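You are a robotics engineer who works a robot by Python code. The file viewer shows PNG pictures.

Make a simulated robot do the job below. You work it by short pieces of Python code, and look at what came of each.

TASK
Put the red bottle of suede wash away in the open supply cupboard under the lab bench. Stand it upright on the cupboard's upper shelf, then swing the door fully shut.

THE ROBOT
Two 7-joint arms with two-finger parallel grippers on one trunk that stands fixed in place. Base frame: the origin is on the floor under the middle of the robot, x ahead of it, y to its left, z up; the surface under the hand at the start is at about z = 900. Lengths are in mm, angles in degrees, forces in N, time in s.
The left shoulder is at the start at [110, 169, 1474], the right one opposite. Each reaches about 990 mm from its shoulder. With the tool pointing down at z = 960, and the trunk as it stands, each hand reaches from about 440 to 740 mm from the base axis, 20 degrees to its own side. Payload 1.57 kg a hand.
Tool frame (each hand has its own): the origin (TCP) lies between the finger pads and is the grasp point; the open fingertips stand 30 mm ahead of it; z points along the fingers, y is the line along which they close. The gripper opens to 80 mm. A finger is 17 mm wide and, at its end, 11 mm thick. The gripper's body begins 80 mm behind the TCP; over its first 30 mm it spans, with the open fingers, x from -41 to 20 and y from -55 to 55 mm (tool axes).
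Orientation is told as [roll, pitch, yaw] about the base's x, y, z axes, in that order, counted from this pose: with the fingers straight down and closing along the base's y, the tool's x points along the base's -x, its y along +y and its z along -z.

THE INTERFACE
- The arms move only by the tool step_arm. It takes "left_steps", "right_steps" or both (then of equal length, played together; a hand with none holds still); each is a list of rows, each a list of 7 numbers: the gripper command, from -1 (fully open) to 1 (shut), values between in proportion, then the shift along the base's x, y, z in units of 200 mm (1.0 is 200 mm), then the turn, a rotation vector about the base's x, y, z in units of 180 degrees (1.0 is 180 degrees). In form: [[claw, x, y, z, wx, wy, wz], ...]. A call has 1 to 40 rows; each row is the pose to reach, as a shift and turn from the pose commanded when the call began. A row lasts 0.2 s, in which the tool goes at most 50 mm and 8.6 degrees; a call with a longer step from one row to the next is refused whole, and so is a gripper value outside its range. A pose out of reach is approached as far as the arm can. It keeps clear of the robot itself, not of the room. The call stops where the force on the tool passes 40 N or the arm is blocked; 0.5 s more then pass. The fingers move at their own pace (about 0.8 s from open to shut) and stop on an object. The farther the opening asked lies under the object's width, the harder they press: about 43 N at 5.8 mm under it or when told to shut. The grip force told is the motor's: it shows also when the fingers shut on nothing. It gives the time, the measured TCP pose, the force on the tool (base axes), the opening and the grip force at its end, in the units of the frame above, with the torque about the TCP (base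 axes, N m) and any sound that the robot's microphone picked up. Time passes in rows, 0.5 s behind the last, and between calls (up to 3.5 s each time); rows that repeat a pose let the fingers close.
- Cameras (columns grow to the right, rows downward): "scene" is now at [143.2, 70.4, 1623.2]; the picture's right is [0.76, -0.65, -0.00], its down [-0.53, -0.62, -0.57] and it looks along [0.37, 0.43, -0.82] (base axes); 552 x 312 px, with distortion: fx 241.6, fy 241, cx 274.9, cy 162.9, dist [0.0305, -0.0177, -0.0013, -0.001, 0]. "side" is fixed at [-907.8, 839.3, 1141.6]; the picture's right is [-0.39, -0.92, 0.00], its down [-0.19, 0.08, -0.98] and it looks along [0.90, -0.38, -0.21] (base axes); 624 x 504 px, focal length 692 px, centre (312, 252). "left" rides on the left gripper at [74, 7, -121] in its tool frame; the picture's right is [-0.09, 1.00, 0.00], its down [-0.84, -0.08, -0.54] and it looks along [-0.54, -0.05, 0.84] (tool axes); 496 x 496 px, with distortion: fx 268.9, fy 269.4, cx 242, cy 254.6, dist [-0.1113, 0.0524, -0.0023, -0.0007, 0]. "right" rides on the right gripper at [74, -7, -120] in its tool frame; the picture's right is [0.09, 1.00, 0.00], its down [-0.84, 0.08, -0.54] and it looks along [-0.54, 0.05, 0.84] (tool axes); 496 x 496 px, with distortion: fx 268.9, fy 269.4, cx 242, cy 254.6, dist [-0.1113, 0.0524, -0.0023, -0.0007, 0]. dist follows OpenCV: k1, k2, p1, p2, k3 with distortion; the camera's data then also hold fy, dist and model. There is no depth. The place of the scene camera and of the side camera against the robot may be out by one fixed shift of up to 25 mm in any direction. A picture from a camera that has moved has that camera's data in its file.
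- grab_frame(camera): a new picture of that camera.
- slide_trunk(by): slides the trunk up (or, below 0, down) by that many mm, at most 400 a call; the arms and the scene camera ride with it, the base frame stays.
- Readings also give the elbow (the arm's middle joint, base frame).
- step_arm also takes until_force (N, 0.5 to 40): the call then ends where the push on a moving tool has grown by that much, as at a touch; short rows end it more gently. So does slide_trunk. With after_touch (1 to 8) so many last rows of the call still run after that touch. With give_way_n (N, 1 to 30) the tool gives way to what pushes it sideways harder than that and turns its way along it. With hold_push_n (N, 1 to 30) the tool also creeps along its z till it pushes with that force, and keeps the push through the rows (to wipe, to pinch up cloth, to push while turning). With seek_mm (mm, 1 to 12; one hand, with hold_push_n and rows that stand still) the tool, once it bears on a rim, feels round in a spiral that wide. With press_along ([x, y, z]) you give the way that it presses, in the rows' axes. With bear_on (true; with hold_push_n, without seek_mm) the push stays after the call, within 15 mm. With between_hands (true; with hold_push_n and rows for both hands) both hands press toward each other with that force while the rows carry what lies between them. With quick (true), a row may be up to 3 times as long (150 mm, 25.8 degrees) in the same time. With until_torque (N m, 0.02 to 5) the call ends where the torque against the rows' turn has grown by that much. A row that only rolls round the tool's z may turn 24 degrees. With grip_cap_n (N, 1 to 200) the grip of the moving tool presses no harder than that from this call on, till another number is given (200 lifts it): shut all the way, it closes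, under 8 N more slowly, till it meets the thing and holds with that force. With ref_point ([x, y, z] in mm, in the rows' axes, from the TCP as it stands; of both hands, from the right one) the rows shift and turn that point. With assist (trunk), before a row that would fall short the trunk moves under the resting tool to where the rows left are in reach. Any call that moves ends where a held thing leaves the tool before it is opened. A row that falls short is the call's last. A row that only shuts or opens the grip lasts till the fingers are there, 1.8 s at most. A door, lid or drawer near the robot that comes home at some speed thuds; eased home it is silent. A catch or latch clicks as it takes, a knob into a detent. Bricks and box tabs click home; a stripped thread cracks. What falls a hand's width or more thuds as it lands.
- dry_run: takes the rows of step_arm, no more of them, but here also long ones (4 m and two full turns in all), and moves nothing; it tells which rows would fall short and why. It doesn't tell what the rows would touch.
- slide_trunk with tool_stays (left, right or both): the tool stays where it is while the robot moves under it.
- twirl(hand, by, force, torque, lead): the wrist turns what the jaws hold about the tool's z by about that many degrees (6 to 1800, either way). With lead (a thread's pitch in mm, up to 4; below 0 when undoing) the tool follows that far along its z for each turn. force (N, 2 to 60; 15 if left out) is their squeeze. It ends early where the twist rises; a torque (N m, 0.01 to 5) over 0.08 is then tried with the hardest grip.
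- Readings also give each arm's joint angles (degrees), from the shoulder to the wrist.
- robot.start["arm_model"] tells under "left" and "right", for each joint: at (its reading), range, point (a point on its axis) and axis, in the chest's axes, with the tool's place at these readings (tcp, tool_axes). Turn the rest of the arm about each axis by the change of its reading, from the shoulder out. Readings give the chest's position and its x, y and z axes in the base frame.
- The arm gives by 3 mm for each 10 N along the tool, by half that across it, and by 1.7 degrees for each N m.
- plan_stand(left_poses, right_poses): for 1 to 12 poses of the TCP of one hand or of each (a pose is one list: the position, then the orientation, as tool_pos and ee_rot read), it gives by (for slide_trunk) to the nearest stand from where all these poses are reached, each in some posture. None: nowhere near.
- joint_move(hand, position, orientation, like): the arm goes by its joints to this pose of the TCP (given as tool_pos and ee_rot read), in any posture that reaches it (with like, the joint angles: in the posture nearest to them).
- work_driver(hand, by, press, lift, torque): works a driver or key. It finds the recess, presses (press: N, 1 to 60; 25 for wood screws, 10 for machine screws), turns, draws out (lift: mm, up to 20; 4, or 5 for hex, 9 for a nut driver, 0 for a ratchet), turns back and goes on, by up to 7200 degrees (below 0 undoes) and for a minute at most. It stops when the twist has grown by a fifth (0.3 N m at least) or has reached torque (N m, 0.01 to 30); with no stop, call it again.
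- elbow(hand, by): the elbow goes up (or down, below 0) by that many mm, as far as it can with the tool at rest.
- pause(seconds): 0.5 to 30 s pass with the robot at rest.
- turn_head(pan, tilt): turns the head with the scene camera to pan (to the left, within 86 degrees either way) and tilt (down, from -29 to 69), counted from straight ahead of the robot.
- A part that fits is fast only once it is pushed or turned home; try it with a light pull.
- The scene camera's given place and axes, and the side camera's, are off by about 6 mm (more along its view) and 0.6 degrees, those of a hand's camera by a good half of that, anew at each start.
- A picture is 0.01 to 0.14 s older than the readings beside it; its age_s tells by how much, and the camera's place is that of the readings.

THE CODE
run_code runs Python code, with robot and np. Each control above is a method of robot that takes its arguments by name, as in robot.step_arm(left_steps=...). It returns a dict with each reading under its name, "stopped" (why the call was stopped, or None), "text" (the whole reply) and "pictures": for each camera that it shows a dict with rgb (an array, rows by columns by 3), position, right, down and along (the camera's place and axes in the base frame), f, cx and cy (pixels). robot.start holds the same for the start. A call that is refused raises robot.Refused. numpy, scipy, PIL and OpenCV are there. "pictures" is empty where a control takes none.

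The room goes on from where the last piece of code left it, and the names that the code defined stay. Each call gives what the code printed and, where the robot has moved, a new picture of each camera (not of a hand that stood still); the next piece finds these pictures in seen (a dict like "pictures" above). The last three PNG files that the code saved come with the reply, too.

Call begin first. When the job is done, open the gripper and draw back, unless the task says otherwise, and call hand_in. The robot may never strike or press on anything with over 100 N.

Request:
begin()

```text
The code runs in /workdir/runs/start0.
t: 0.0
left_tool_pos: [481.2, 526.2, 1206.3]
left_ee_rot: [-0.2, 0.0, 0.1]
left_wrist_force: [-0.1, -0.3, 0.6]
left_torque: [-0.02, 0.03, -0.03]
left_gripper_width: 79.8
left_finger_force: 0.0
left_joint angles: [103.2, 37.3, -36.1, 6.0, 24.1, -39.5, -20.3]
left_elbow: [299.3, 456.7, 1424.9]
right_tool_pos: [685.0, 2.9, 1192.3]
right_ee_rot: [0.2, 0.1, -0.1]
right_wrist_force: [0.7, 1.5, -0.7]
right_torque: [0.04, -0.02, 0.0]
right_gripper_width: 79.9
right_finger_force: 0.1
right_joint angles: [4.1, 34.3, -13.4, 4.1, 6.5, -39.2, 25.2]
right_elbow: [506.6, -79.9, 1414.3]
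trunk travel left (down, up): [-788.0, 102.0]
chest position: [4.9, 2.1, 1388.6]
chest axes: [[1.0, -0.0004, -0.0029], [0.0004, 1.0, -0.0014], [0.0029, 0.0014, 1.0]]
head pan, tilt: [49.4, 55.0]
at 0 s; pictures: scene, right, left, side
```

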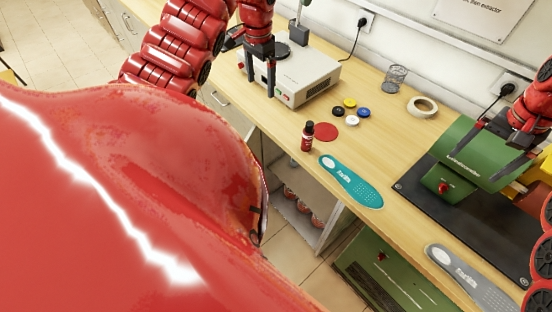

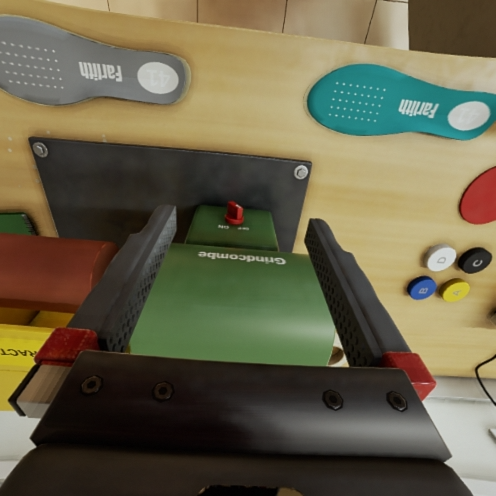

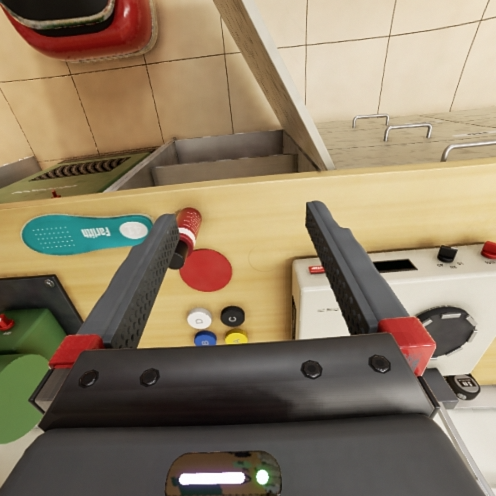

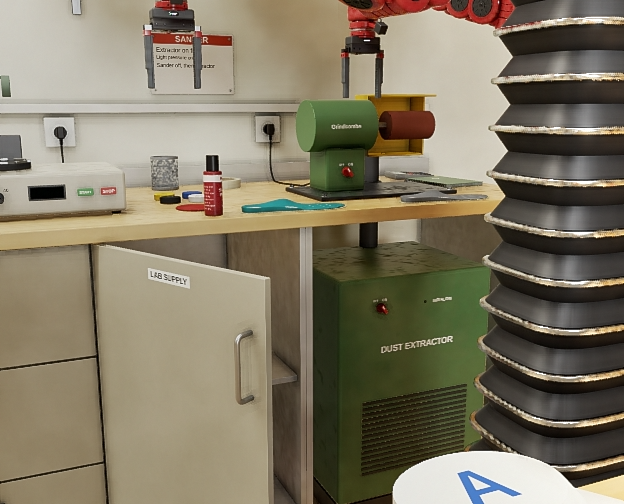

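```python
import json, cv2
from PIL import Image
print(robot.start.keys())
print(robot.start['arm_model'])
for k,v in robot.start['pictures'].items():
    print(k,{a:b for a,b in v.items() if a!='rgb'})
def save(p,name,s=2,crop=None):
    im=p['rgb']
    if crop: im=im[crop[1]:crop[3],crop[0]:crop[2]]
    im=cv2.resize(np.ascontiguousarray(im),None,fx=s,fy=s,interpolation=cv2.INTER_CUBIC)
    Image.fromarray(im).save(name)
P0=robot.start['pictures']
save(P0['side'],'side.png',2); save(P0['left'],'left.png',2); save(P0['scene'],'scene.png',3)
```

```text
dict_keys(['stopped', 'text', 't', 'left_tool_pos', 'left_ee_rot', 'left_wrist_force', 'left_torque', 'left_gripper_width', 'left_finger_force', 'left_joint angles', 'left_elbow', 'right_tool_pos', 'right_ee_rot', 'right_wrist_force', 'right_torque', 'right_gripper_width', 'right_finger_force', 'right_joint angles', 'right_elbow', 'trunk travel left (down, up)', 'chest position', 'chest axes', 'head pan, tilt', 'pictures', 'arm_model'])
{'left': {'at': [103.24, 37.34, -36.06, 5.98, 24.08, -39.52, -20.3], 'range': [[-141.0, 141.0], [-24.0, 37.0], [-36.0, 36.0], [-17.0, 37.0], [-164.0, 164.0], [-39.0, 39.0], [-172.0, 172.0]], 'point': [[105.8, 167.3, 86.1], [85.5, 255.5, -59.8], [96.2, 357.2, -20.6], [293.7, 455.9, 39.2], [341.0, 473.4, 67.1], [473.5, 522.3, 38.7], [473.9, 522.5, -21.3]], 'axis': [[-0.0029, -0.0014, 1.0], [2.9203, 0.687, 0.0094], [0.1664, -0.7328, 1.8535], [2.0071, -3.1522, -1.4265], [-0.8207, -0.3036, -0.484], [1.0399, -2.814, 0.0015], [-0.0063, -0.0018, 1.0]], 'slides': [False, False, False, False, False, False, False], 'tcp': [474.9, 522.7, -176.3], 'tool_axes': [[-1.0, 0.0003, -0.0063], [0.0002, 1.0, 0.0018], [0.0063, 0.0018, -1.0]]}, 'right': {'at': [4.08, 34.25, -13.41, 4.08, 6.55, -39.15, 25.24], 'range':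 [[-141.0, 141.0], [-24.0, 37.0], [-36.0, 36.0], [-17.0, 37.0], [-164.0, 164.0], [-39.0, 39.0], [-172.0, 172.0]], 'point': [[105.8, -171.5, 85.6], [192.0, -177.4, -67.8], [303.3, -172.0, -42.4], [503.3, -83.1, 27.2], [549.4, -61.4, 54.0], [677.2, -1.2, 23.6], [677.5, -1.0, -36.4]], 'axis': [[0.0029, 0.0014, -1.0], [-0.2137, -2.9924, -0.0049], [0.4463, -0.0287, -1.9494], [1.5003, -3.6866, 0.3978], [0.8008, 0.3762, 0.4661], [1.2776, -2.7144, -0.0043], [0.0046, 0.0037, -1.0]], 'slides': [False, False, False, False, False, False, False], 'tcp': [678.2, -0.4, -191.3], 'tool_axes': [[-1.0, 0.0005, -0.0046], [0.0005, 1.0, 0.0037], [0.0046, 0.0037, -1.0]]}}
scene {'position': array([ 143.2,   70.4, 1623.2]), 'right': array([ 0.7593, -0.6508, -0.0013]), 'down': array([-0.5346, -0.6226, -0.5714]), 'along': array([ 0.3711,  0.4345, -0.8207]), 'f': 241.6, 'cx': 274.9, 'cy': 162.9, 'fy': 241.0, 'dist': array([ 0.0305, -0.0177, -0.0013, -0.001 ,  0.    ]), 'model': 'radial', 'age_s': 0.046}
right {'position': array([ 613.3,   -3.2, 1313.1]), 'right': array([-9.050e-02,  9.959e-01,  8.000e-04]), 'down': array([0.8375, 0.0757, 0.5411]), 'along': array([ 0.5389,  0.0497, -0.841 ]), 'f': 268.9, 'cx': 242.0, 'cy': 254.6, 'fy': 269.4, 'dist': array([-0.1113,  0.0524, -0.0023, -0.0007,  0.    ]), 'model': 'radial', 'age_s': 0.022}
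left {'position': array([ 406.6,  534.7, 1326.8]), 'right': array([ 0.094 ,  0.9956, -0.0012]), 'down': array([ 0.8361, -0.0783,  0.543 ]), 'along': array([ 0.5405, -0.052 , -0.8397]), 'f': 268.9, 'cx': 242.0, 'cy': 254.6, 'fy': 269.4, 'dist': array([-0.1113,  0.0524, -0.0023, -0.0007,  0.    ]), 'model': 'radial', 'age_s': 0.047}
side {'position': array([-907.8,  839.3, 1141.6]), 'right': array([-0.3883, -0.9215,  0.    ]), 'down': array([-0.1911,  0.0805, -0.9783]), 'along': array([ 0.9015, -0.3798, -0.2074]), 'f': 692.4, 'cx': 312.0, 'cy': 252.0, 'age_s': 0.042}
at 0 s; pictures: side.png, left.png, scene.png
```

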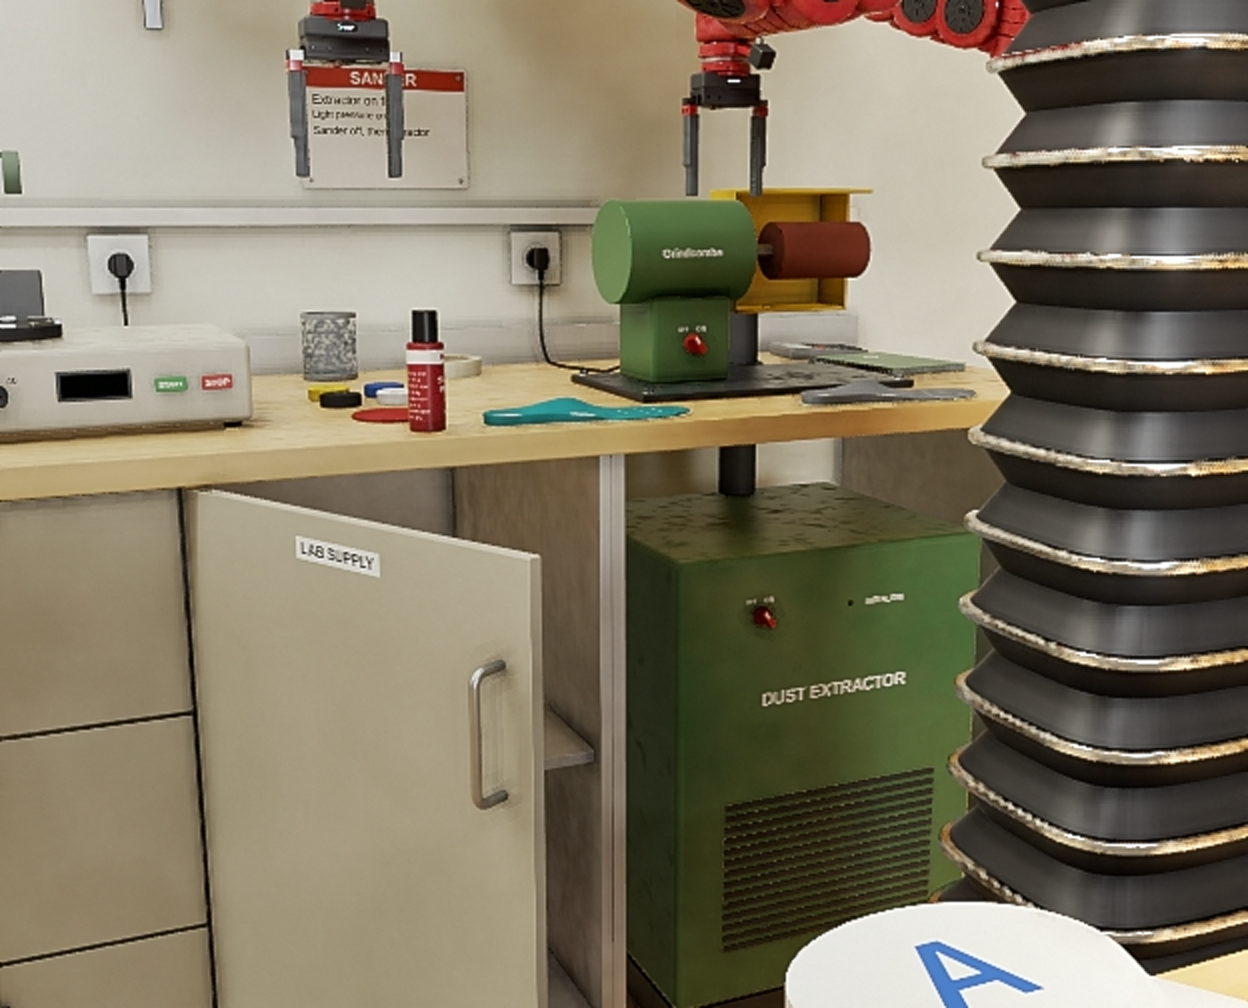

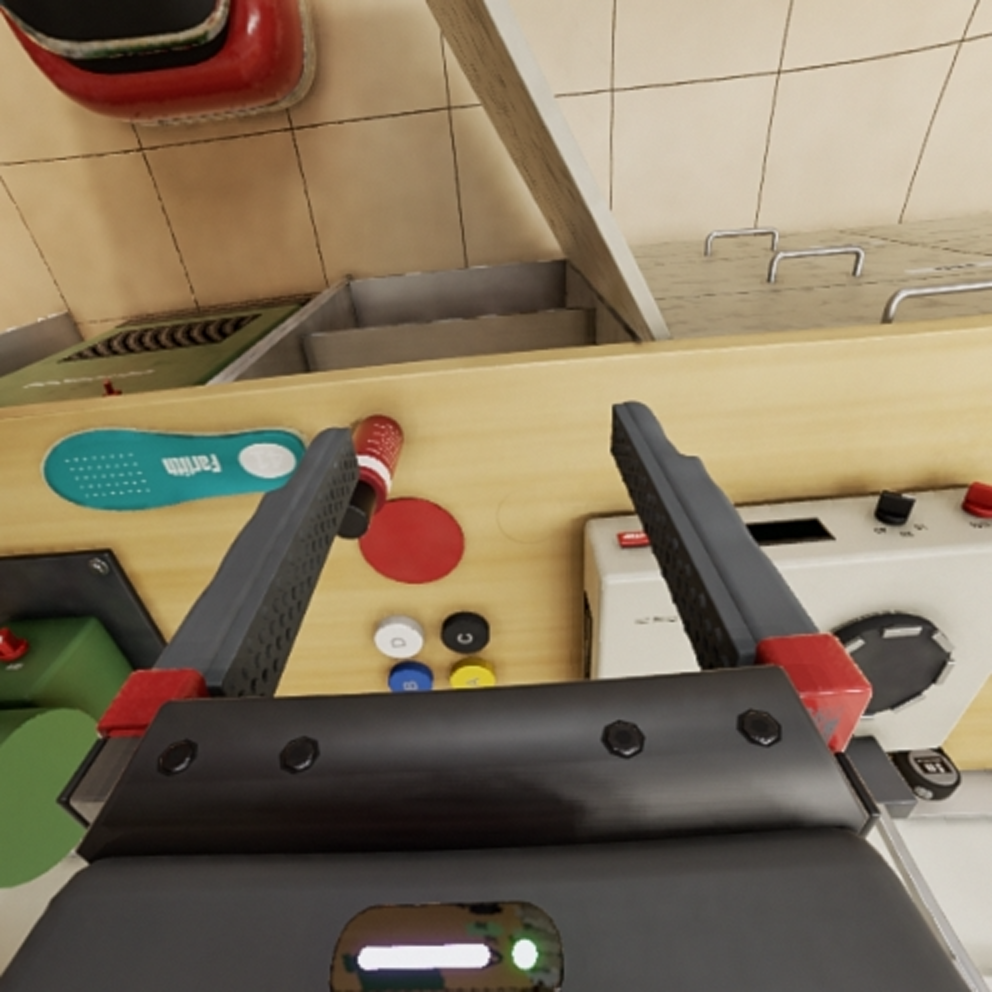

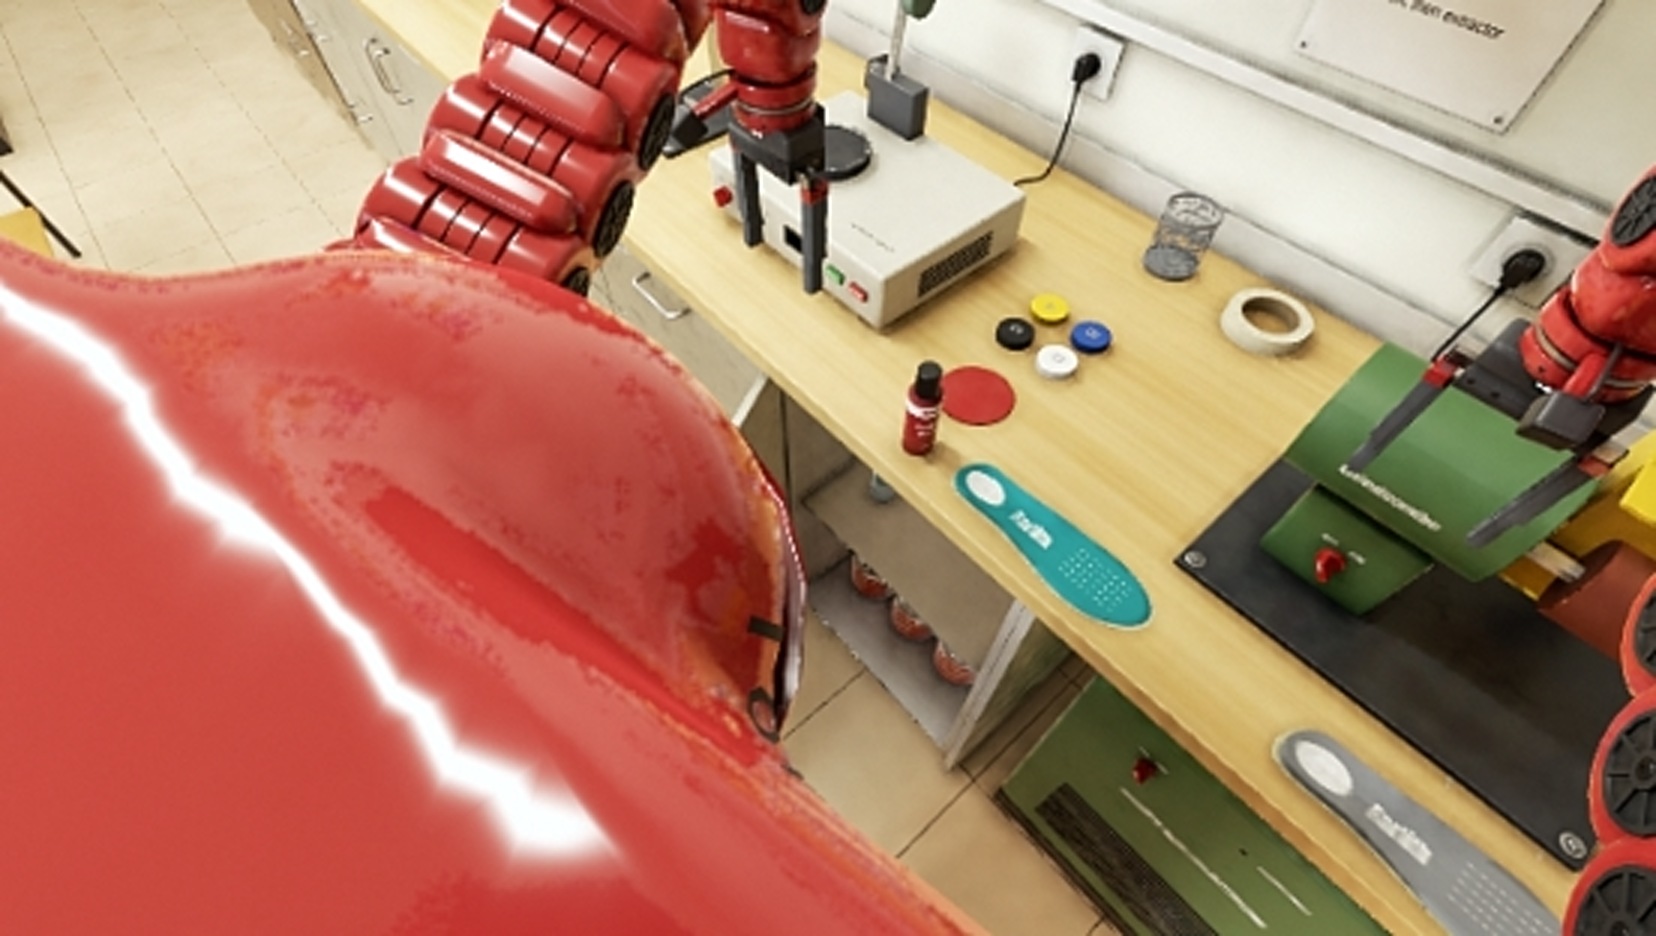

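```python
def ray(p,u,v):
    K=np.array([[p['f'],0,p['cx']],[0,p.get('fy',p['f']),p['cy']],[0,0,1]])
    d=p.get('dist',np.zeros(5))
    xy=cv2.undistortPointsIter(np.array([[[u,v]]],float),K,np.array(d,float),None,None,(cv2.TERM_CRITERIA_COUNT|cv2.TERM_CRITERIA_EPS,100,1e-9))[0,0]
    r=xy[0]*np.array(p['right'])+xy[1]*np.array(p['down'])+np.array(p['along'])
    return np.array(p['position'],float), r/np.linalg.norm(r)
def onplane(p,u,v,ax,val):
    o,r=ray(p,u,v); t=(val-o[ax])/r[ax]; return o+t*r
def tri(*obs):
    A=np.zeros((3,3));b=np.zeros(3);rs=[]
    for p,u,v in obs:
        o,r=ray(p,u,v);M=np.eye(3)-np.outer(r,r);A+=M;b+=M@o;rs.append((o,M))
    x=np.linalg.solve(A,b)
    return x.round(1),[round(float(np.linalg.norm(M@(x-o))),1) for o,M in rs]
def proj(p,X):
    X=np.atleast_2d(np.array(X,float))-p['position']
    c=np.stack([X@p['right'],X@p['down'],X@p['along']],1)
    K=np.array([[p['f'],0,p['cx']],[0,p.get('fy',p['f']),p['cy']],[0,0,1]])
    uv,_=cv2.projectPoints(c,np.zeros(3),np.zeros(3),K,np.array(p.get('dist',np.zeros(5)),float))
    return uv[:,0]
np.set_printoptions(suppress=True,precision=1,linewidth=150)
S,L,C,R=P0['side'],P0['left'],P0['scene'],P0['right']
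print('cap top',tri((S,424/2,312/2),(C,929/3,369/3),(L,350/2,522/2)))
print('base',tri((S,427/2,428/2),(C,918/3,445/3),(L,381/2,436/2)))
print('red disc',tri((S,385/2,415/2),(C,978/3,395/3),(L,412/2,540/2)))
print('white',tri((S,392/2,394/2),(C,1057/3,359/3),(L,398/2,638/2)))
print('black',tri((S,340/2,394/2),(C,1015/3,330/3),(L,465/2,634/2)))
print('shelf front right',tri((S,594/2,752/2),(L,305/2,334/2)))
for u,v in [(0,408),(400,372),(660,340),(990,315)]: print('edge',onplane(L,u/2,v/2,2,900))
for u,v in [(0,472),(600,428),(960,400)]: print('edge S',onplane(S,u/2,v/2,2,900))
for u,v in [(640,235),(900,460),(1280,830)]: print('edge C',onplane(C,u/3,v/3,2,900))
for u,v in [(200,490),(540,555),(530,555)]: print('door top',onplane(S,u/2,v/2,2,860))
for u,v in [(660,338),(510,0),(490,0)]: print('door top L',onplane(L,u/2,v/2,2,860))
```

```text
cap top (array([ 603.5,  433.4, 1031.5]), [9.5, 3.1, 8.7])
base (array([602.8, 432.3, 899.7]), [11.4, 4.7, 8.4])
red disc (array([723.7, 444.3, 896.8]), [19.1, 7.6, 14.6])
white (array([845.3, 409.1, 908. ]), [15.9, 4.0, 13.9])
black (array([842.5, 481.4, 910.9]), [11.5, 3.3, 10.8])
shelf front right (array([599. , 239.3, 484.2]), [5.5, 5.5])
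edge [535.9  89.9 900. ]
edge [542.3 452.4 900. ]
edge [534.7 663.4 900. ]
edge [535.7 931.4 900. ]
edge S [505.4 883.2 900. ]
edge S [536.2 260.5 900. ]
edge S [ 574.4 -260.1  900. ]
edge C [ 568.4 1020.3  900. ]
edge C [570.1 425.2 900. ]
edge C [ 537.4 -103.9  900. ]
door top [549.8 698.9 860. ]
door top [154.2 468.  860. ]
door top [157.4 475.7 860. ]
door top L [544.9 675.4 860. ]
door top L [309.2 561.  860. ]
door top L [308.  547.7 860. ]
at 0 s; pictures: none, as the robot has not moved
```

```python
views={}
for pan,tilt in [(10,62),(-55,55),(86,40)]:
    r=robot.turn_head(pan=pan,tilt=tilt)
    p=r['pictures'].get('scene') or robot.grab_frame(camera='scene')['pictures']['scene']
    views[(pan,tilt)]=p
    save(p,f'h{pan}.png',2)
print(r['text'])
```

```text
t: 5.9
left_tool_pos: [480.7, 526.1, 1206.2]
left_ee_rot: [-0.2, 0.0, 0.1]
left_wrist_force: [-0.9, 0.0, 0.1]
left_torque: [0.01, 0.01, 0.0]
left_gripper_width: 79.8
left_finger_force: 0.1
left_joint angles: [103.2, 37.3, -36.1, 6.0, 24.1, -39.6, -20.3]
left_elbow: [299.3, 456.7, 1424.9]
right_tool_pos: [685.8, 3.4, 1192.6]
right_ee_rot: [0.1, 0.1, -0.1]
right_wrist_force: [-0.2, -0.7, 0.0]
right_torque: [-0.02, 0.0, 0.04]
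right_gripper_width: 79.9
right_finger_force: 0.1
right_joint angles: [4.1, 34.3, -13.4, 4.0, 6.6, -39.1, 25.3]
right_elbow: [506.7, -82.4, 1415.0]
trunk travel left (down, up): [-788.0, 102.0]
chest position: [4.9, 2.1, 1388.6]
chest axes: [[1.0, 0.0, -0.0029], [0.0, 1.0, -0.0014], [0.0029, 0.0014, 1.0]]
head pan, tilt: [86.0, 40.0]
at 6 s; pictures: scene, side, h10.png, h-55.png, h86.png
```

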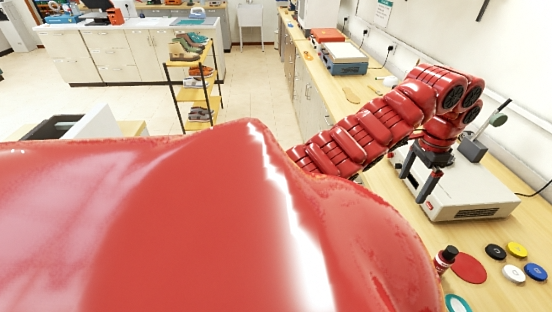

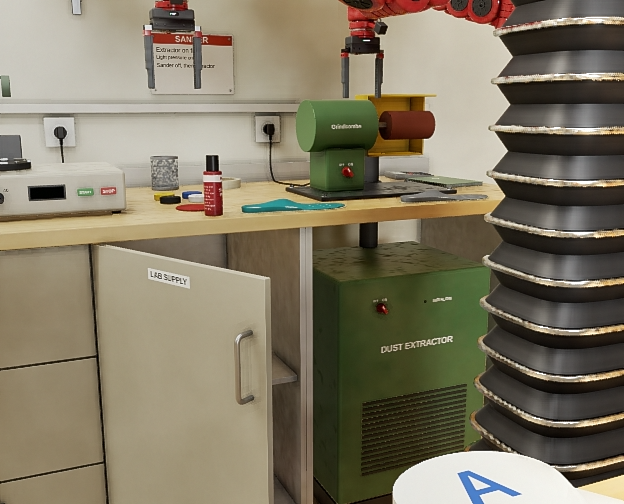

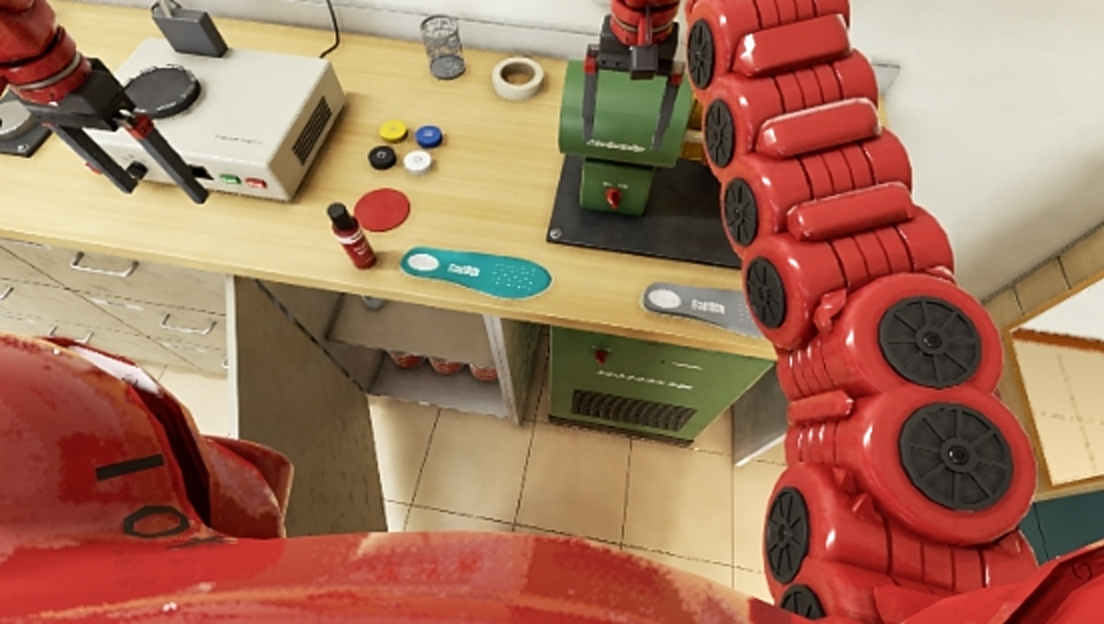

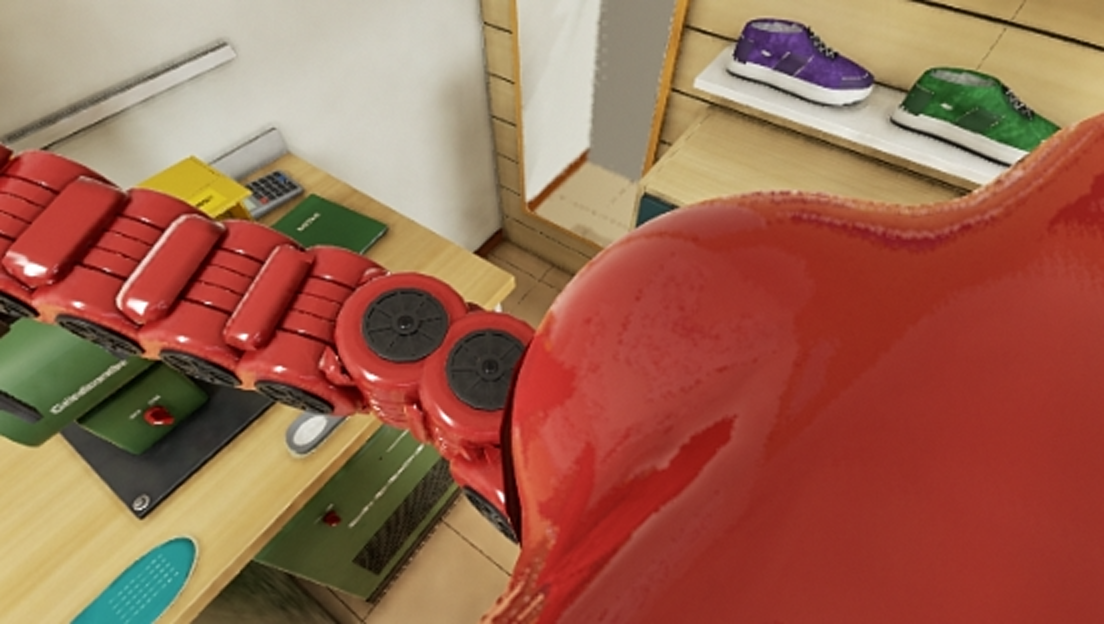

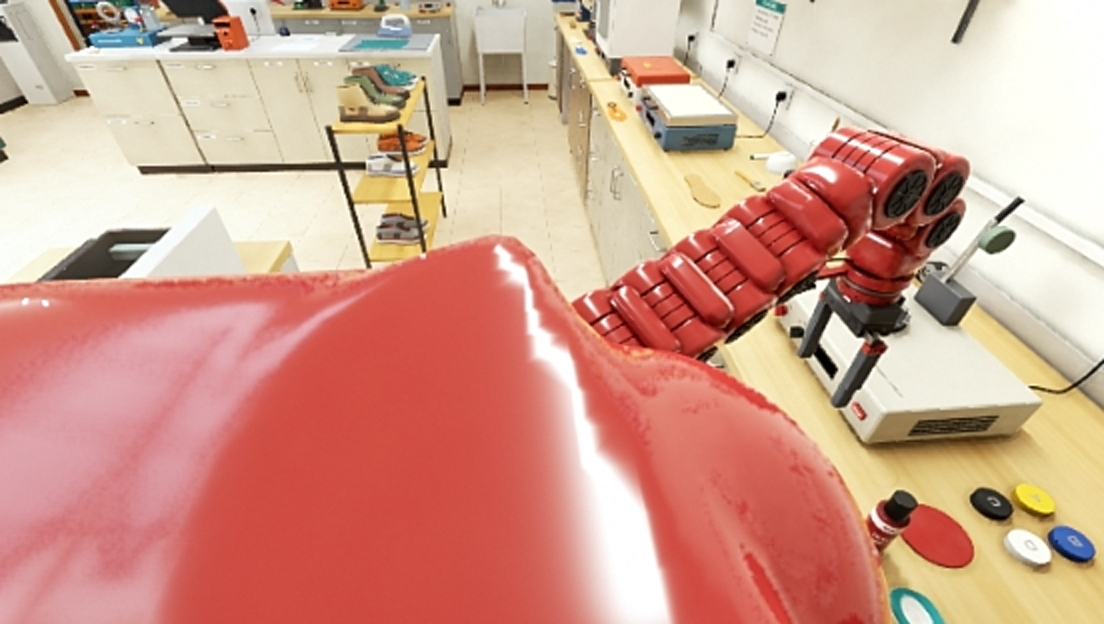

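```python
from scipy.spatial.transform import Rotation as Rot
from scipy.optimize import least_squares
AM=robot.start['arm_model']
def Rx(a): c,s=np.cos(a),np.sin(a); return np.array([[1,0,0],[0,c,-s],[0,s,c]])
def Ry(a): c,s=np.cos(a),np.sin(a); return np.array([[c,0,s],[0,1,0],[-s,0,c]])
def Rz(a): c,s=np.cos(a),np.sin(a); return np.array([[c,-s,0],[s,c,0],[0,0,1]])
def chain(q,par,side):
    # returns hinge points, effective points, tcp, R in chest frame
    sg=1 if side=='left' else -1
    q=np.radians(q)
    L1,o1,d2,L23,d3,L34,d4,L45,L56,d6,L67,L7=par
    p=np.array(AM[side]['point'][0],float); Rm=Rz(sg*q[0]); pts=[p.copy()]; eff=[p.copy()]
    p=p+Rm@np.array([o1,0,-L1])
    def multi(n,d,Rj,p,Rm):
        h=[]
        for i in range(n):
            h.append(p.copy()); Rm=Rm@Rj
            if i<n-1: p=p-Rm[:,2]*d
        pts.extend(h); eff.append(np.mean(h,0)); return p,Rm
    p,Rm=multi(3,d2,Ry(-q[1]),p,Rm); p=p-Rm[:,2]*L23
    p,Rm=multi(2,d3,Rx(sg*q[2]),p,Rm); p=p-Rm[:,2]*L34
    p,Rm=multi(4,d4,Ry(-q[3]),p,Rm); p=p-Rm[:,2]*L45
    p,Rm=multi(1,0,Rz(sg*q[4]),p,Rm); p=p-Rm[:,2]*L56
    p,Rm=multi(3,d6,Ry(-q[5]),p,Rm); p=p-Rm[:,2]*L67
    p,Rm=multi(1,0,Rz(sg*q[6]),p,Rm); p=p-Rm[:,2]*L7
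    return np.array(pts),np.array(eff),p,Rm
def res(par):
    o=[]
    for s in AM:
        pts,eff,t,Rm=chain(AM[s]['at'],par,s)
        o+=list((eff-np.array(AM[s]['point'])).ravel())+list(t-AM[s]['tcp'])
    return np.r_[o,0.01*(par-par0)]
par0=np.array([80,0,80,60,80,60,70,50,60,70,40,155.])
f=least_squares(res,par0);par=f.x;print(par,np.abs(f.fun).max())
for s in AM:
    pts,eff,t,Rm=chain(AM[s]['at'],par,s); print(eff-AM[s]['point'],t-AM[s]['tcp']); print(np.round(Rm.T@np.array(AM[s]['tool_axes']).T,3).tolist())
```

```text
[158.   93.2 -11.1  70.1  59.9  58.5 107.7 -96.9  59.8  55.7  46.2 155. ] 33.68058048215761
[[  0.    0.    0. ]
 [  0.8  -5.3  -5.2]
 [-10.6 -26.9  -4.2]
 [ -6.7  -2.4  -4.1]
 [  4.3  13.8 -24.6]
 [-33.7  -0.2  11.4]
 [  5.5  14.2  -6.9]] [ 5.  14.  -6.9]
[[-1.0, 0.0, 0.003], [0.0, 1.0, 0.001], [-0.003, 0.001, -1.0]]
[[  0.    0.    0. ]
 [ -0.8  -0.2   2.9]
 [-24.   -4.9   5.1]
 [ -2.4  -3.7   3.7]
 [ 11.1   0.2 -10.6]
 [-25.2 -16.9  25.6]
 [ 12.3   0.8   6.9]] [11.9  0.6  6.9]
[[-1.0, 0.0, 0.003], [-0.0, 1.0, 0.001], [-0.003, 0.001, -1.0]]
at 6 s; pictures: none, as the robot has not moved
```

```python
idx=[0,3,5,9,10,13,14]
def res(par):
    o=[]
    for s in AM:
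        pts,eff,t,Rm=chain(AM[s]['at'],par,s)
        o+=list((pts[idx]-np.array(AM[s]['point'])).ravel())+list(t-AM[s]['tcp'])
    return np.r_[o,0.003*(par-par0)]
par0=np.array([80,0,58,58,58,58,58,58,20,58,60,155.])
f=least_squares(res,par0);par=f.x;print(par,np.abs(f.fun).max())
for s in AM:
    pts,eff,t,Rm=chain(AM[s]['at'],par,s); print(pts[idx]-AM[s]['point'],t-AM[s]['tcp'])
```

```text
[ 88.1   5.1  54.4  57.3  58.   53.2  59.   57.6  55.3  57.3  60.  155. ] 0.44071816030057676
[[ 0.   0.   0. ]
 [-0.4 -0.   0.1]
 [-0.   0.1 -0. ]
 [ 0.1 -0.2  0.1]
 [ 0.1 -0.1 -0.1]
 [ 0.3 -0.   0.1]
 [ 0.1 -0.2  0.1]] [-0.4 -0.3  0.2]
[[ 0.   0.   0. ]
 [-0.1 -0.2  0.3]
 [ 0.2 -0.1  0. ]
 [ 0.1 -0.1 -0.2]
 [ 0.2 -0.1 -0.3]
 [ 0.4  0.1 -0.1]
 [ 0.2 -0.  -0.1]] [-0.3 -0.2 -0.2]
at 6 s; pictures: none, as the robot has not moved
```

```python
R0=np.diag([-1.,1,-1])
def rpy2R(o): return Rot.from_euler('xyz',o,degrees=True).as_matrix()@R0
def R2rpy(Rm): return Rot.from_matrix(Rm@R0).as_euler('xyz',degrees=True)
CH=np.array(robot.start['chest axes']).T; CP=np.array(robot.start['chest position'])
def fk(q,side,cz):
    pts,eff,t,Rm=chain(q,par,side); c=np.array([CP[0],CP[1],cz])
    return pts@CH.T+c, CH@t+c, CH@Rm@R0
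def ik(side,pos,o,cz,q0,w=0.02,n=1,cost=None):
    rg=np.array(AM[side]['range']); Rt=rpy2R(o); mid=rg.mean(1); half=(rg[:,1]-rg[:,0])/2
    out=[]
    for k in range(n):
        qs=np.array(q0,float) if k==0 else mid+half*np.random.uniform(-.8,.8,7)
        qs=np.clip(qs,rg[:,0]+.6,rg[:,1]-.6)
        def r(q):
            pts,t,Rm=fk(q,side,cz)
            e=np.r_[t-pos,200*Rot.from_matrix(Rm@Rt.T).as_rotvec(),w*(q-qs)*[1,3,2,4,1,3,1],1.0*((q-mid)/half)**4]
            return e if cost is None else np.r_[e,cost(pts,t,Rm)]
        f=least_squares(r,qs,bounds=(rg[:,0]+.5,rg[:,1]-.5))
        out.append((np.linalg.norm(f.fun[:6]),f.x,f.cost))
    return out
print(fk(robot.start['left_joint angles'],'left',1388.6)[1])
H=views[(10,62)];H2=views[(-55,55)]
print('bench end',onplane(H2,515/2,280/2,2,900),'counter',[onplane(H2,640/2,185/2,2,z) for z in (450,900)], 'corner floor',onplane(H2,503/2,238/2,2,0))
print('base',[onplane(L,u/2,v/2,2,z) for u,v,z in [(310,90,30),(150,125,30),(315,20,30)]])
print('cap',tri((H,338/2,211/2),(L,350/2,522/2)),tri((H,338/2,211/2),(C,929/3,369/3)))
print('shelf FL',tri((H,322/2,340/2),(L,593/2,309/2)),'FR',tri((H,494/2,366/2),(L,305/2,334/2)))
q=[20,0,0,15,0,0,0]
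for name,pos,cz in [('pre',[510,390,1060],1388),('grasp',[603,433,965],1388),('back',[450,340,1000],1388),('low',[450,320,640],1100),('in',[690,400,555],1100),('low',[450,320,640],1000),('in',[690,400,555],1000)]:
    e,q,c=ik('left',np.array(pos),[0,-55,25],cz,q)[0]; print(name,round(e,1),q); print(fk(q,'left',cz)[0][[3,5,7,9,11,13]].round().tolist())
```

```text
[ 480.2  523.  1210.1]
bench end [ 543.1 -536.7  900. ] counter [array([  697. , -1459.5,   450. ]), array([ 482. , -927.1,  900. ])] corner floor [ 1251.2 -1287.9     0. ]
base [array([229.5, 204.5,  30. ]), array([ 250.9, -137.4,   30. ]), array([128.8, 241.7,  30. ])]
cap (array([ 601.9,  425. , 1029.8]), [1.9, 1.9]) (array([647.4, 464.7, 976.1]), [1.9, 1.9])
shelf FL (array([598.3, 680.1, 499.6]), [1.6, 1.6]) FR (array([599.7, 236. , 495.7]), [4.5, 4.5])
pre 36.1 [ 42.5   0.1  23.5  36.5  41.7 -24.1  24.1]
[[114.0, 173.0, 1277.0], [99.0, 190.0, 1166.0], [75.0, 268.0, 1098.0], [159.0, 343.0, 1100.0], [252.0, 335.0, 1164.0], [363.0, 349.0, 1164.0]]
grasp 0.0 [ 18.3   1.5  19.2  27.9  21.8 -19.8  22.6]
[[119.0, 172.0, 1277.0], [122.0, 193.0, 1165.0], [133.0, 266.0, 1085.0], [229.0, 324.0, 1062.0], [335.0, 332.0, 1102.0], [443.0, 359.0, 1088.0]]
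back 45.0 [ 32.5 -10.3   2.9  36.5   9.2 -17.2  -3.2]
[[90.0, 156.0, 1281.0], [39.0, 127.0, 1182.0], [15.0, 124.0, 1079.0], [97.0, 176.0, 1023.0], [188.0, 223.0, 1070.0], [290.0, 272.0, 1068.0]]
low 0.0 [ 22.5 -11.1   0.9  36.4  -2.4 -19.    4.6]
[[86.0, 159.0, 994.0], [27.0, 136.0, 898.0], [2.0, 129.0, 794.0], [89.0, 165.0, 734.0], [187.0, 202.0, 776.0], [290.0, 246.0, 763.0]]
in 0.0 [19.7  7.6  0.1 15.3 -8.6 -9.7 10.7]
[[135.0, 178.0, 991.0], [177.0, 193.0, 884.0], [230.0, 213.0, 789.0], [326.0, 247.0, 731.0], [431.0, 285.0, 719.0], [530.0, 326.0, 678.0]]
low 66.7 [ 18.5 -11.1  -2.2  36.5  -9.  -14.9   4.4]
[[86.0, 161.0, 894.0], [26.0, 139.0, 798.0], [4.0, 123.0, 694.0], [94.0, 153.0, 635.0], [191.0, 193.0, 678.0], [294.0, 240.0, 678.0]]
in 0.0 [ 21.5   6.4  -1.6  22.5  -6.8 -18.    4.1]
[[132.0, 178.0, 890.0], [168.0, 190.0, 781.0], [222.0, 205.0, 687.0], [328.0, 242.0, 657.0], [427.0, 282.0, 694.0], [530.0, 326.0, 678.0]]
at 6 s; pictures: none, as the robot has not moved
```

```python
for v in (75,170,260,345):
    o,r=ray(S,484,v); r2=r[:2]/np.linalg.norm(r[:2]); print('column',abs(o[0]*r2[1]-o[1]*r2[0]))
HINGE=np.array([550.,688.]); DW=453
def boxd(P,lo,hi):
    d=np.maximum(np.maximum(np.array(lo)-P,P-np.array(hi)),0); return np.linalg.norm(d,axis=1)
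def doord(P,ang):
    a=np.radians(ang); u=np.array([-np.sin(a),-np.cos(a)]); n=np.array([-np.cos(a),np.sin(a)])
    Q=np.c_[(P[:,:2]-HINGE)@u,(P[:,:2]-HINGE)@n,P[:,2]]
    return boxd(Q,[0,-18,80],[DW,2,862])
def spheres(pts,t,Rm):
    P=[p for p in pts[1:]]; rad=[62]*9+[55]*4+[45]
    for loc,r in [([0,0,-125],45),([-10,35,-95],33),([-10,-35,-95],33),([74,0,-125],30)]:
        P.append(t+Rm@np.array(loc)); rad.append(r)
    return np.array(P),np.array(rad)
def clear(pts,t,Rm,ang=61):
    P,rad=spheres(pts,t,Rm)
    d=dict(bench=boxd(P,[538,-540,862],[1250,3000,900])-rad,
      sideR=boxd(P,[555,-540,0],[1250,240,865])-rad,
      sideL=boxd(P,[520,682,0],[1250,3000,865])-rad,
      shelf=boxd(P,[598,240,470],[1250,682,498])-rad,
      door=doord(P,ang)-rad,
      col=(np.linalg.norm(P[:,:2],axis=1)-135-rad)[3:])
    return d
def mincl(q,side,cz,ang=61): return {k:int(v.min()) for k,v in clear(*fk(q,side,cz),ang).items()}
def mkcost(ang=61,m=60,wt=0.05):
    return lambda pts,t,Rm: wt*np.concatenate([np.maximum(m-v,0) for v in clear(pts,t,Rm,ang).values()])
for pitch in (-55,-48):
  q=[40,5,10,20,20,-15,10]
  for name,pos,cz in [('pre',[530,400,1040],1480),('grasp',[603,430,965],1480),('back',[470,340,990],1480),('low',[470,330,800],1400),('low',[470,330,620],1220),('in',[690,400,590],1160),('in',[690,400,565],1140)]:
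    e,q,c=ik('left',np.array(pos),[0,pitch,25],cz,q,w=0.003,cost=mkcost())[0]; print(name,round(e,1),q,mincl(q,'left',cz))
```

```text
column 137.07941371792685
column 129.15077413572192
column 121.2329017972313
column 113.3632797598101
pre 0.2 [ 20.1  -4.1  35.5  31.6  25.9 -17.1  54. ] {'bench': 175, 'sideR': 232, 'sideL': 341, 'shelf': 557, 'door': 255, 'col': -9}
grasp 0.1 [ 16.2   1.5  11.7  22.7  12.  -13.7  13.9] {'bench': 70, 'sideR': 159, 'sideL': 265, 'shelf': 464, 'door': 220, 'col': 15}
back 0.3 [ 15.5  -9.6  35.5  33.2   4.3 -17.5  73.1] {'bench': 159, 'sideR': 201, 'sideL': 377, 'shelf': 535, 'door': 245, 'col': -28}
low 0.0 [-59.1 -17.1  33.4  24.3  -3.3 -22.4 133.7] {'bench': 85, 'sideR': 105, 'sideL': 341, 'shelf': 373, 'door': 183, 'col': 54}
low 0.0 [-59.3 -17.1  33.5  24.3  -3.2 -22.4 133.8] {'bench': 181, 'sideR': 105, 'sideL': 341, 'shelf': 223, 'door': 70, 'col': 55}
in 0.2 [-104.7  -13.8   25.3    3.2   40.3   -5.9  105.7] {'bench': 70, 'sideR': 34, 'sideL': 247, 'shelf': 80, 'door': 136, 'col': 73}
in 0.2 [-106.6  -13.2   24.3    2.1   42.4   -5.3  102.8] {'bench': 88, 'sideR': 34, 'sideL': 247, 'shelf': 57, 'door': 136, 'col': 70}
pre 0.1 [ 22.5  -2.1  34.2  32.1  37.2 -20.3  44.4] {'bench': 184, 'sideR': 241, 'sideL': 342, 'shelf': 573, 'door': 267, 'col': 0}
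grasp 0.1 [ 21.9   2.9   7.5  23.5  11.3 -18.2   5. ] {'bench': 83, 'sideR': 169, 'sideL': 267, 'shelf': 480, 'door': 227, 'col': 23}
back 0.3 [ 21.6  -7.6  35.5  34.4  20.2 -19.4  60.5] {'bench': 162, 'sideR': 204, 'sideL': 375, 'shelf': 550, 'door': 254, 'col': -25}
low 0.2 [-36.4 -13.7  35.5  24.6   2.8 -17.8 111.4] {'bench': 78, 'sideR': 99, 'sideL': 335, 'shelf': 377, 'door': 184, 'col': 20}
low 0.2 [-36.4 -13.7  35.5  24.6   2.8 -17.8 111.4] {'bench': 171, 'sideR': 98, 'sideL': 335, 'shelf': 224, 'door': 61, 'col': 20}
in 0.2 [-106.6  -11.7   25.7   -1.3  102.    -6.    39.2] {'bench': 45, 'sideR': 38, 'sideL': 244, 'shelf': 96, 'door': 153, 'col': 63}
in 0.2 [-108.3  -14.6   25.1    2.    82.6   -5.7   67.6] {'bench': 59, 'sideR': 38, 'sideL': 244, 'shelf': 72, 'door': 134, 'col': 78}
at 6 s; pictures: none, as the robot has not moved
```

```python
np.random.seed(0)
for name,pos,cz,o in [('back',[480,350,990],1480,[0,-50,25]),('low',[470,330,850],1480,[0,-50,25]),('low',[470,330,850],1400,[0,-50,25]),('low',[470,330,620],1250,[0,-50,25]),('in',[690,410,570],1140,[0,-50,25])]:
    print(name,pos,cz)
    for j1 in (0,20,40,60,80,100):
        best=None
        def cost(pts,t,Rm): 
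            d=pts[3]-pts[0]
            return mkcost(m=40,wt=0.02)(pts,t,Rm)
        rg=np.array(AM['left']['range']); Rt=rpy2R(o)
        def r(x):
            q=np.r_[j1,x]; pts,t,Rm=fk(q,'left',cz)
            return np.r_[t-pos,200*Rot.from_matrix(Rm@Rt.T).as_rotvec()]
        for k in range(5):
            f=least_squares(r,np.array([0,0,20,0,-15,0])+np.random.randn(6)*[4,8,4,20,4,20]*0.7*(k>0),bounds=(rg[1:,0]-10,rg[1:,1]+10))
            if f.cost<0.1: best=np.r_[j1,f.x];break
        if best is not None: print('  ',best,mincl(best,'left',cz))
print(robot.plan_stand(left_poses=[[480,350,990,0,-50,25],[603,430,965,0,-50,25]])['text'])
print(robot.plan_stand(left_poses=[[470,330,620,0,-50,25],[690,410,570,0,-50,25]])['text'])
```

```text
back [480, 350, 990] 1480
   [ 20.   -7.5  31.3  33.3  16.4 -18.7  54.5] {'bench': 156, 'sideR': 200, 'sideL': 365, 'shelf': 542, 'door': 248, 'col': -23}
low [470, 330, 850] 1480
   [  0.   -6.9  11.6  23.6 -17.2 -10.9  53.1] {'bench': 81, 'sideR': 111, 'sideL': 340, 'shelf': 422, 'door': 191, 'col': -11}
   [20.  -6.1  1.6 23.8 -5.8 -9.1 11.4] {'bench': 81, 'sideR': 111, 'sideL': 340, 'shelf': 422, 'door': 191, 'col': -38}
   [ 40.   -6.5  -8.6  23.7  10.1  -9.5 -34.7] {'bench': 81, 'sideR': 111, 'sideL': 340, 'shelf': 422, 'door': 191, 'col': -67}
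   [ 60.   -8.2 -17.7  23.1  17.4 -11.8 -71.8] {'bench': 81, 'sideR': 111, 'sideL': 340, 'shelf': 422, 'door': 191, 'col': -64}
   [ 80.  -11.  -24.7  22.6  15.3 -14.8 -99. ] {'bench': 81, 'sideR': 111, 'sideL': 340, 'shelf': 422, 'door': 191, 'col': -53}
   [ 100.   -14.5  -29.2   22.3    7.9  -17.8 -120.4] {'bench': 81, 'sideR': 111, 'sideL': 340, 'shelf': 422, 'door': 191, 'col': -40}
low [470, 330, 850] 1400
   [  0.   -9.7  28.1  29.6   0.2 -17.1  70.4] {'bench': 81, 'sideR': 111, 'sideL': 340, 'shelf': 422, 'door': 189, 'col': -17}
   [ 20.   -8.1   3.9  30.2  -2.3 -15.7  12.3] {'bench': 81, 'sideR': 111, 'sideL': 340, 'shelf': 422, 'door': 191, 'col': -44}
   [ 40.   -8.9 -20.8  29.8  -0.9 -15.8 -49.2] {'bench': 81, 'sideR': 111, 'sideL': 340, 'shelf': 422, 'door': 191, 'col': -91}
   [ 60.  -12.1 -41.   28.4  -6.  -17.  -99. ] {'bench': 81, 'sideR': 111, 'sideL': 340, 'shelf': 422, 'door': 191, 'col': -73}
low [470, 330, 620] 1250
   [  0.   -6.9  11.6  23.6 -17.2 -10.9  53.1] {'bench': 174, 'sideR': 100, 'sideL': 337, 'shelf': 224, 'door': 149, 'col': -11}
   [20.  -6.1  1.6 23.8 -5.8 -9.1 11.4] {'bench': 174, 'sideR': 100, 'sideL': 337, 'shelf': 224, 'door': 183, 'col': -38}
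   [ 40.   -6.5  -8.6  23.7  10.1  -9.5 -34.7] {'bench': 174, 'sideR': 100, 'sideL': 337, 'shelf': 224, 'door': 183, 'col': -67}
   [ 60.   -8.2 -17.7  23.1  17.4 -11.8 -71.8] {'bench': 174, 'sideR': 100, 'sideL': 337, 'shelf': 224, 'door': 183, 'col': -64}
   [ 80.  -11.  -24.7  22.6  15.3 -14.8 -99. ] {'bench': 174, 'sideR': 100, 'sideL': 337, 'shelf': 224, 'door': 183, 'col': -53}
   [ 100.   -14.5  -29.2   22.3    7.9  -17.8 -120.4] {'bench': 174, 'sideR': 100, 'sideL': 337, 'shelf': 224, 'door': 183, 'col': -40}
in [690, 410, 570] 1140
   [ 0.   9.  12.4 11.4  9.9 -8.9 16.2] {'bench': 76, 'sideR': 46, 'sideL': 235, 'shelf': 72, 'door': 177, 'col': 40}
   [20.   9.3  0.8 12.8 -4.8 -9.7  8. ] {'bench': 76, 'sideR': 45, 'sideL': 235, 'shelf': 72, 'door': 182, 'col': 53}
   [ 40.    9.1 -10.9  11.7 -20.1  -8.9   0.3] {'bench': 76, 'sideR': 44, 'sideL': 235, 'shelf': 72, 'door': 183, 'col': 60}
   [ 60.    8.8 -20.6   8.1 -41.4  -6.8   3.3] {'bench': 74, 'sideR': 44, 'sideL': 235, 'shelf': 72, 'door': 171, 'col': 60}
by: 100.0
by: -300.0
at 6 s; pictures: scene, side
```

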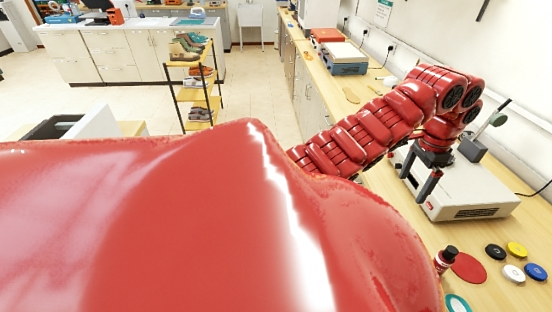

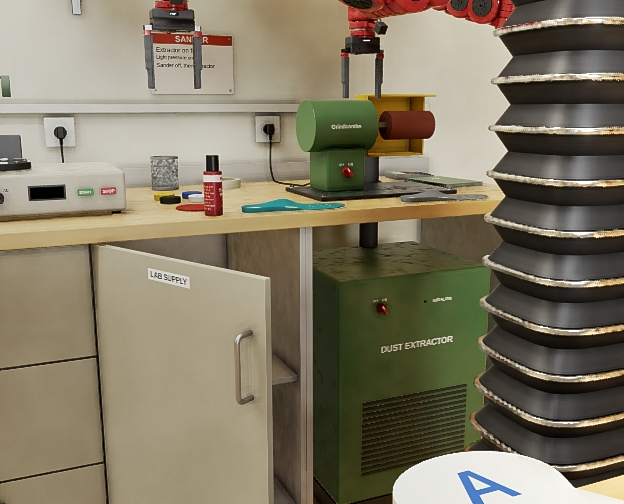

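```python
q=[20,3,10,22,10,-15,10]
for name,pos,cz,yaw in [('pre',[530,430,1080],1480,30),('pre',[535,392,1005],1480,30),('grasp',[603,430,965],1480,30),('back',[485,480,990],1480,35),('low',[485,480,850],1480,35),('low',[485,480,620],1250,35),('low',[520,470,600],1150,30),('in',[690,450,590],1120,25),('in',[690,450,565],1120,25)]:
    e,q,c=ik('left',np.array(pos),[0,-52,yaw],cz,q,w=0.01,cost=mkcost(m=40,wt=0.02))[0]; print(name,round(e,1),q,mincl(q,'left',cz))
q=[10,10,10,22,10,-15,10]
for pos,o in [([380,-380,900],[0,0,0]),([420,-250,900],[0,-30,20]),([380,-100,880],[0,-30,50]),([400,-400,1000],[0,0,0])]:
    e,q,c=ik('right',np.array(pos),o,1480,q,w=0.01,cost=mkcost(m=40,wt=0.02))[0]; print(pos,round(e,1),q,mincl(q,'right',1480),mincl(q,'right',1100))
```

```text
pre 0.0 [ 31.   -1.   23.9  33.8  27.2 -24.   32.7] {'bench': 208, 'sideR': 271, 'sideL': 353, 'shelf': 600, 'door': 273, 'col': 4}
pre 0.0 [ 13.4  -3.9  25.3  30.3  13.6 -20.   48. ] {'bench': 144, 'sideR': 199, 'sideL': 331, 'shelf': 528, 'door': 256, 'col': -7}
grasp 0.0 [  9.9   1.6  14.9  22.8   7.6 -16.   28.4] {'bench': 72, 'sideR': 154, 'sideL': 272, 'shelf': 470, 'door': 228, 'col': 15}
back 0.0 [ 26.   -3.6  25.5  28.4  21.5 -16.4  37.1] {'bench': 147, 'sideR': 245, 'sideL': 274, 'shelf': 530, 'door': 177, 'col': -8}
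low 0.0 [15.4 -1.2 13.7 17.7  4.4 -6.6 30. ] {'bench': 57, 'sideR': 175, 'sideL': 212, 'shelf': 406, 'door': 85, 'col': 3}
low 0.0 [15.8 -1.1 13.5 17.8  4.6 -6.6 29.3] {'bench': 163, 'sideR': 169, 'sideL': 207, 'shelf': 207, 'door': 71, 'col': 3}
low 0.0 [ 17.   -1.8  18.9  23.   18.6 -12.1  24.3] {'bench': 154, 'sideR': 149, 'sideL': 196, 'shelf': 173, 'door': 76, 'col': 0}
in 0.0 [  7.7   9.   12.   13.6  15.8 -10.7   6.8] {'bench': 68, 'sideR': 79, 'sideL': 196, 'shelf': 87, 'door': 155, 'col': 45}
in 0.0 [ 9.   9.9 10.3 11.3 15.6 -8.4  3.2] {'bench': 89, 'sideR': 78, 'sideL': 196, 'shelf': 63, 'door': 163, 'col': 50}
[380, -380, 900] 0.0 [ 21.9   0.1  24.9  26.8  51.3 -33.8  -8.5] {'bench': 142, 'sideR': 177, 'sideL': 982, 'shelf': 762, 'door': 699, 'col': 10} {'bench': 147, 'sideR': 119, 'sideL': 885, 'shelf': 598, 'door': 568, 'col': 10}
[420, -250, 900] 0.0 [ 16.7  -7.3  30.7  29.9  61.7 -18.2 -13.3] {'bench': 134, 'sideR': 167, 'sideL': 899, 'shelf': 682, 'door': 692, 'col': -21} {'bench': 213, 'sideR': 126, 'sideL': 891, 'shelf': 500, 'door': 560, 'col': -21}
[380, -100, 880] 0.0 [ -9.9  -9.5  30.5  30.2  59.9 -16.5 -16.7] {'bench': 137, 'sideR': 168, 'sideL': 785, 'shelf': 610, 'door': 560, 'col': -8} {'bench': 232, 'sideR': 140, 'sideL': 779, 'shelf': 415, 'door': 550, 'col': -8}
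[400, -400, 1000] 0.0 [ 27.3   4.1  31.4  29.   70.6 -37.5  -2.2] {'bench': 200, 'sideR': 238, 'sideL': 985, 'shelf': 837, 'door': 717, 'col': 30} {'bench': 85, 'sideR': 100, 'sideL': 886, 'shelf': 636, 'door': 578, 'col': 30}
at 6 s; pictures: none, as the robot has not moved
```

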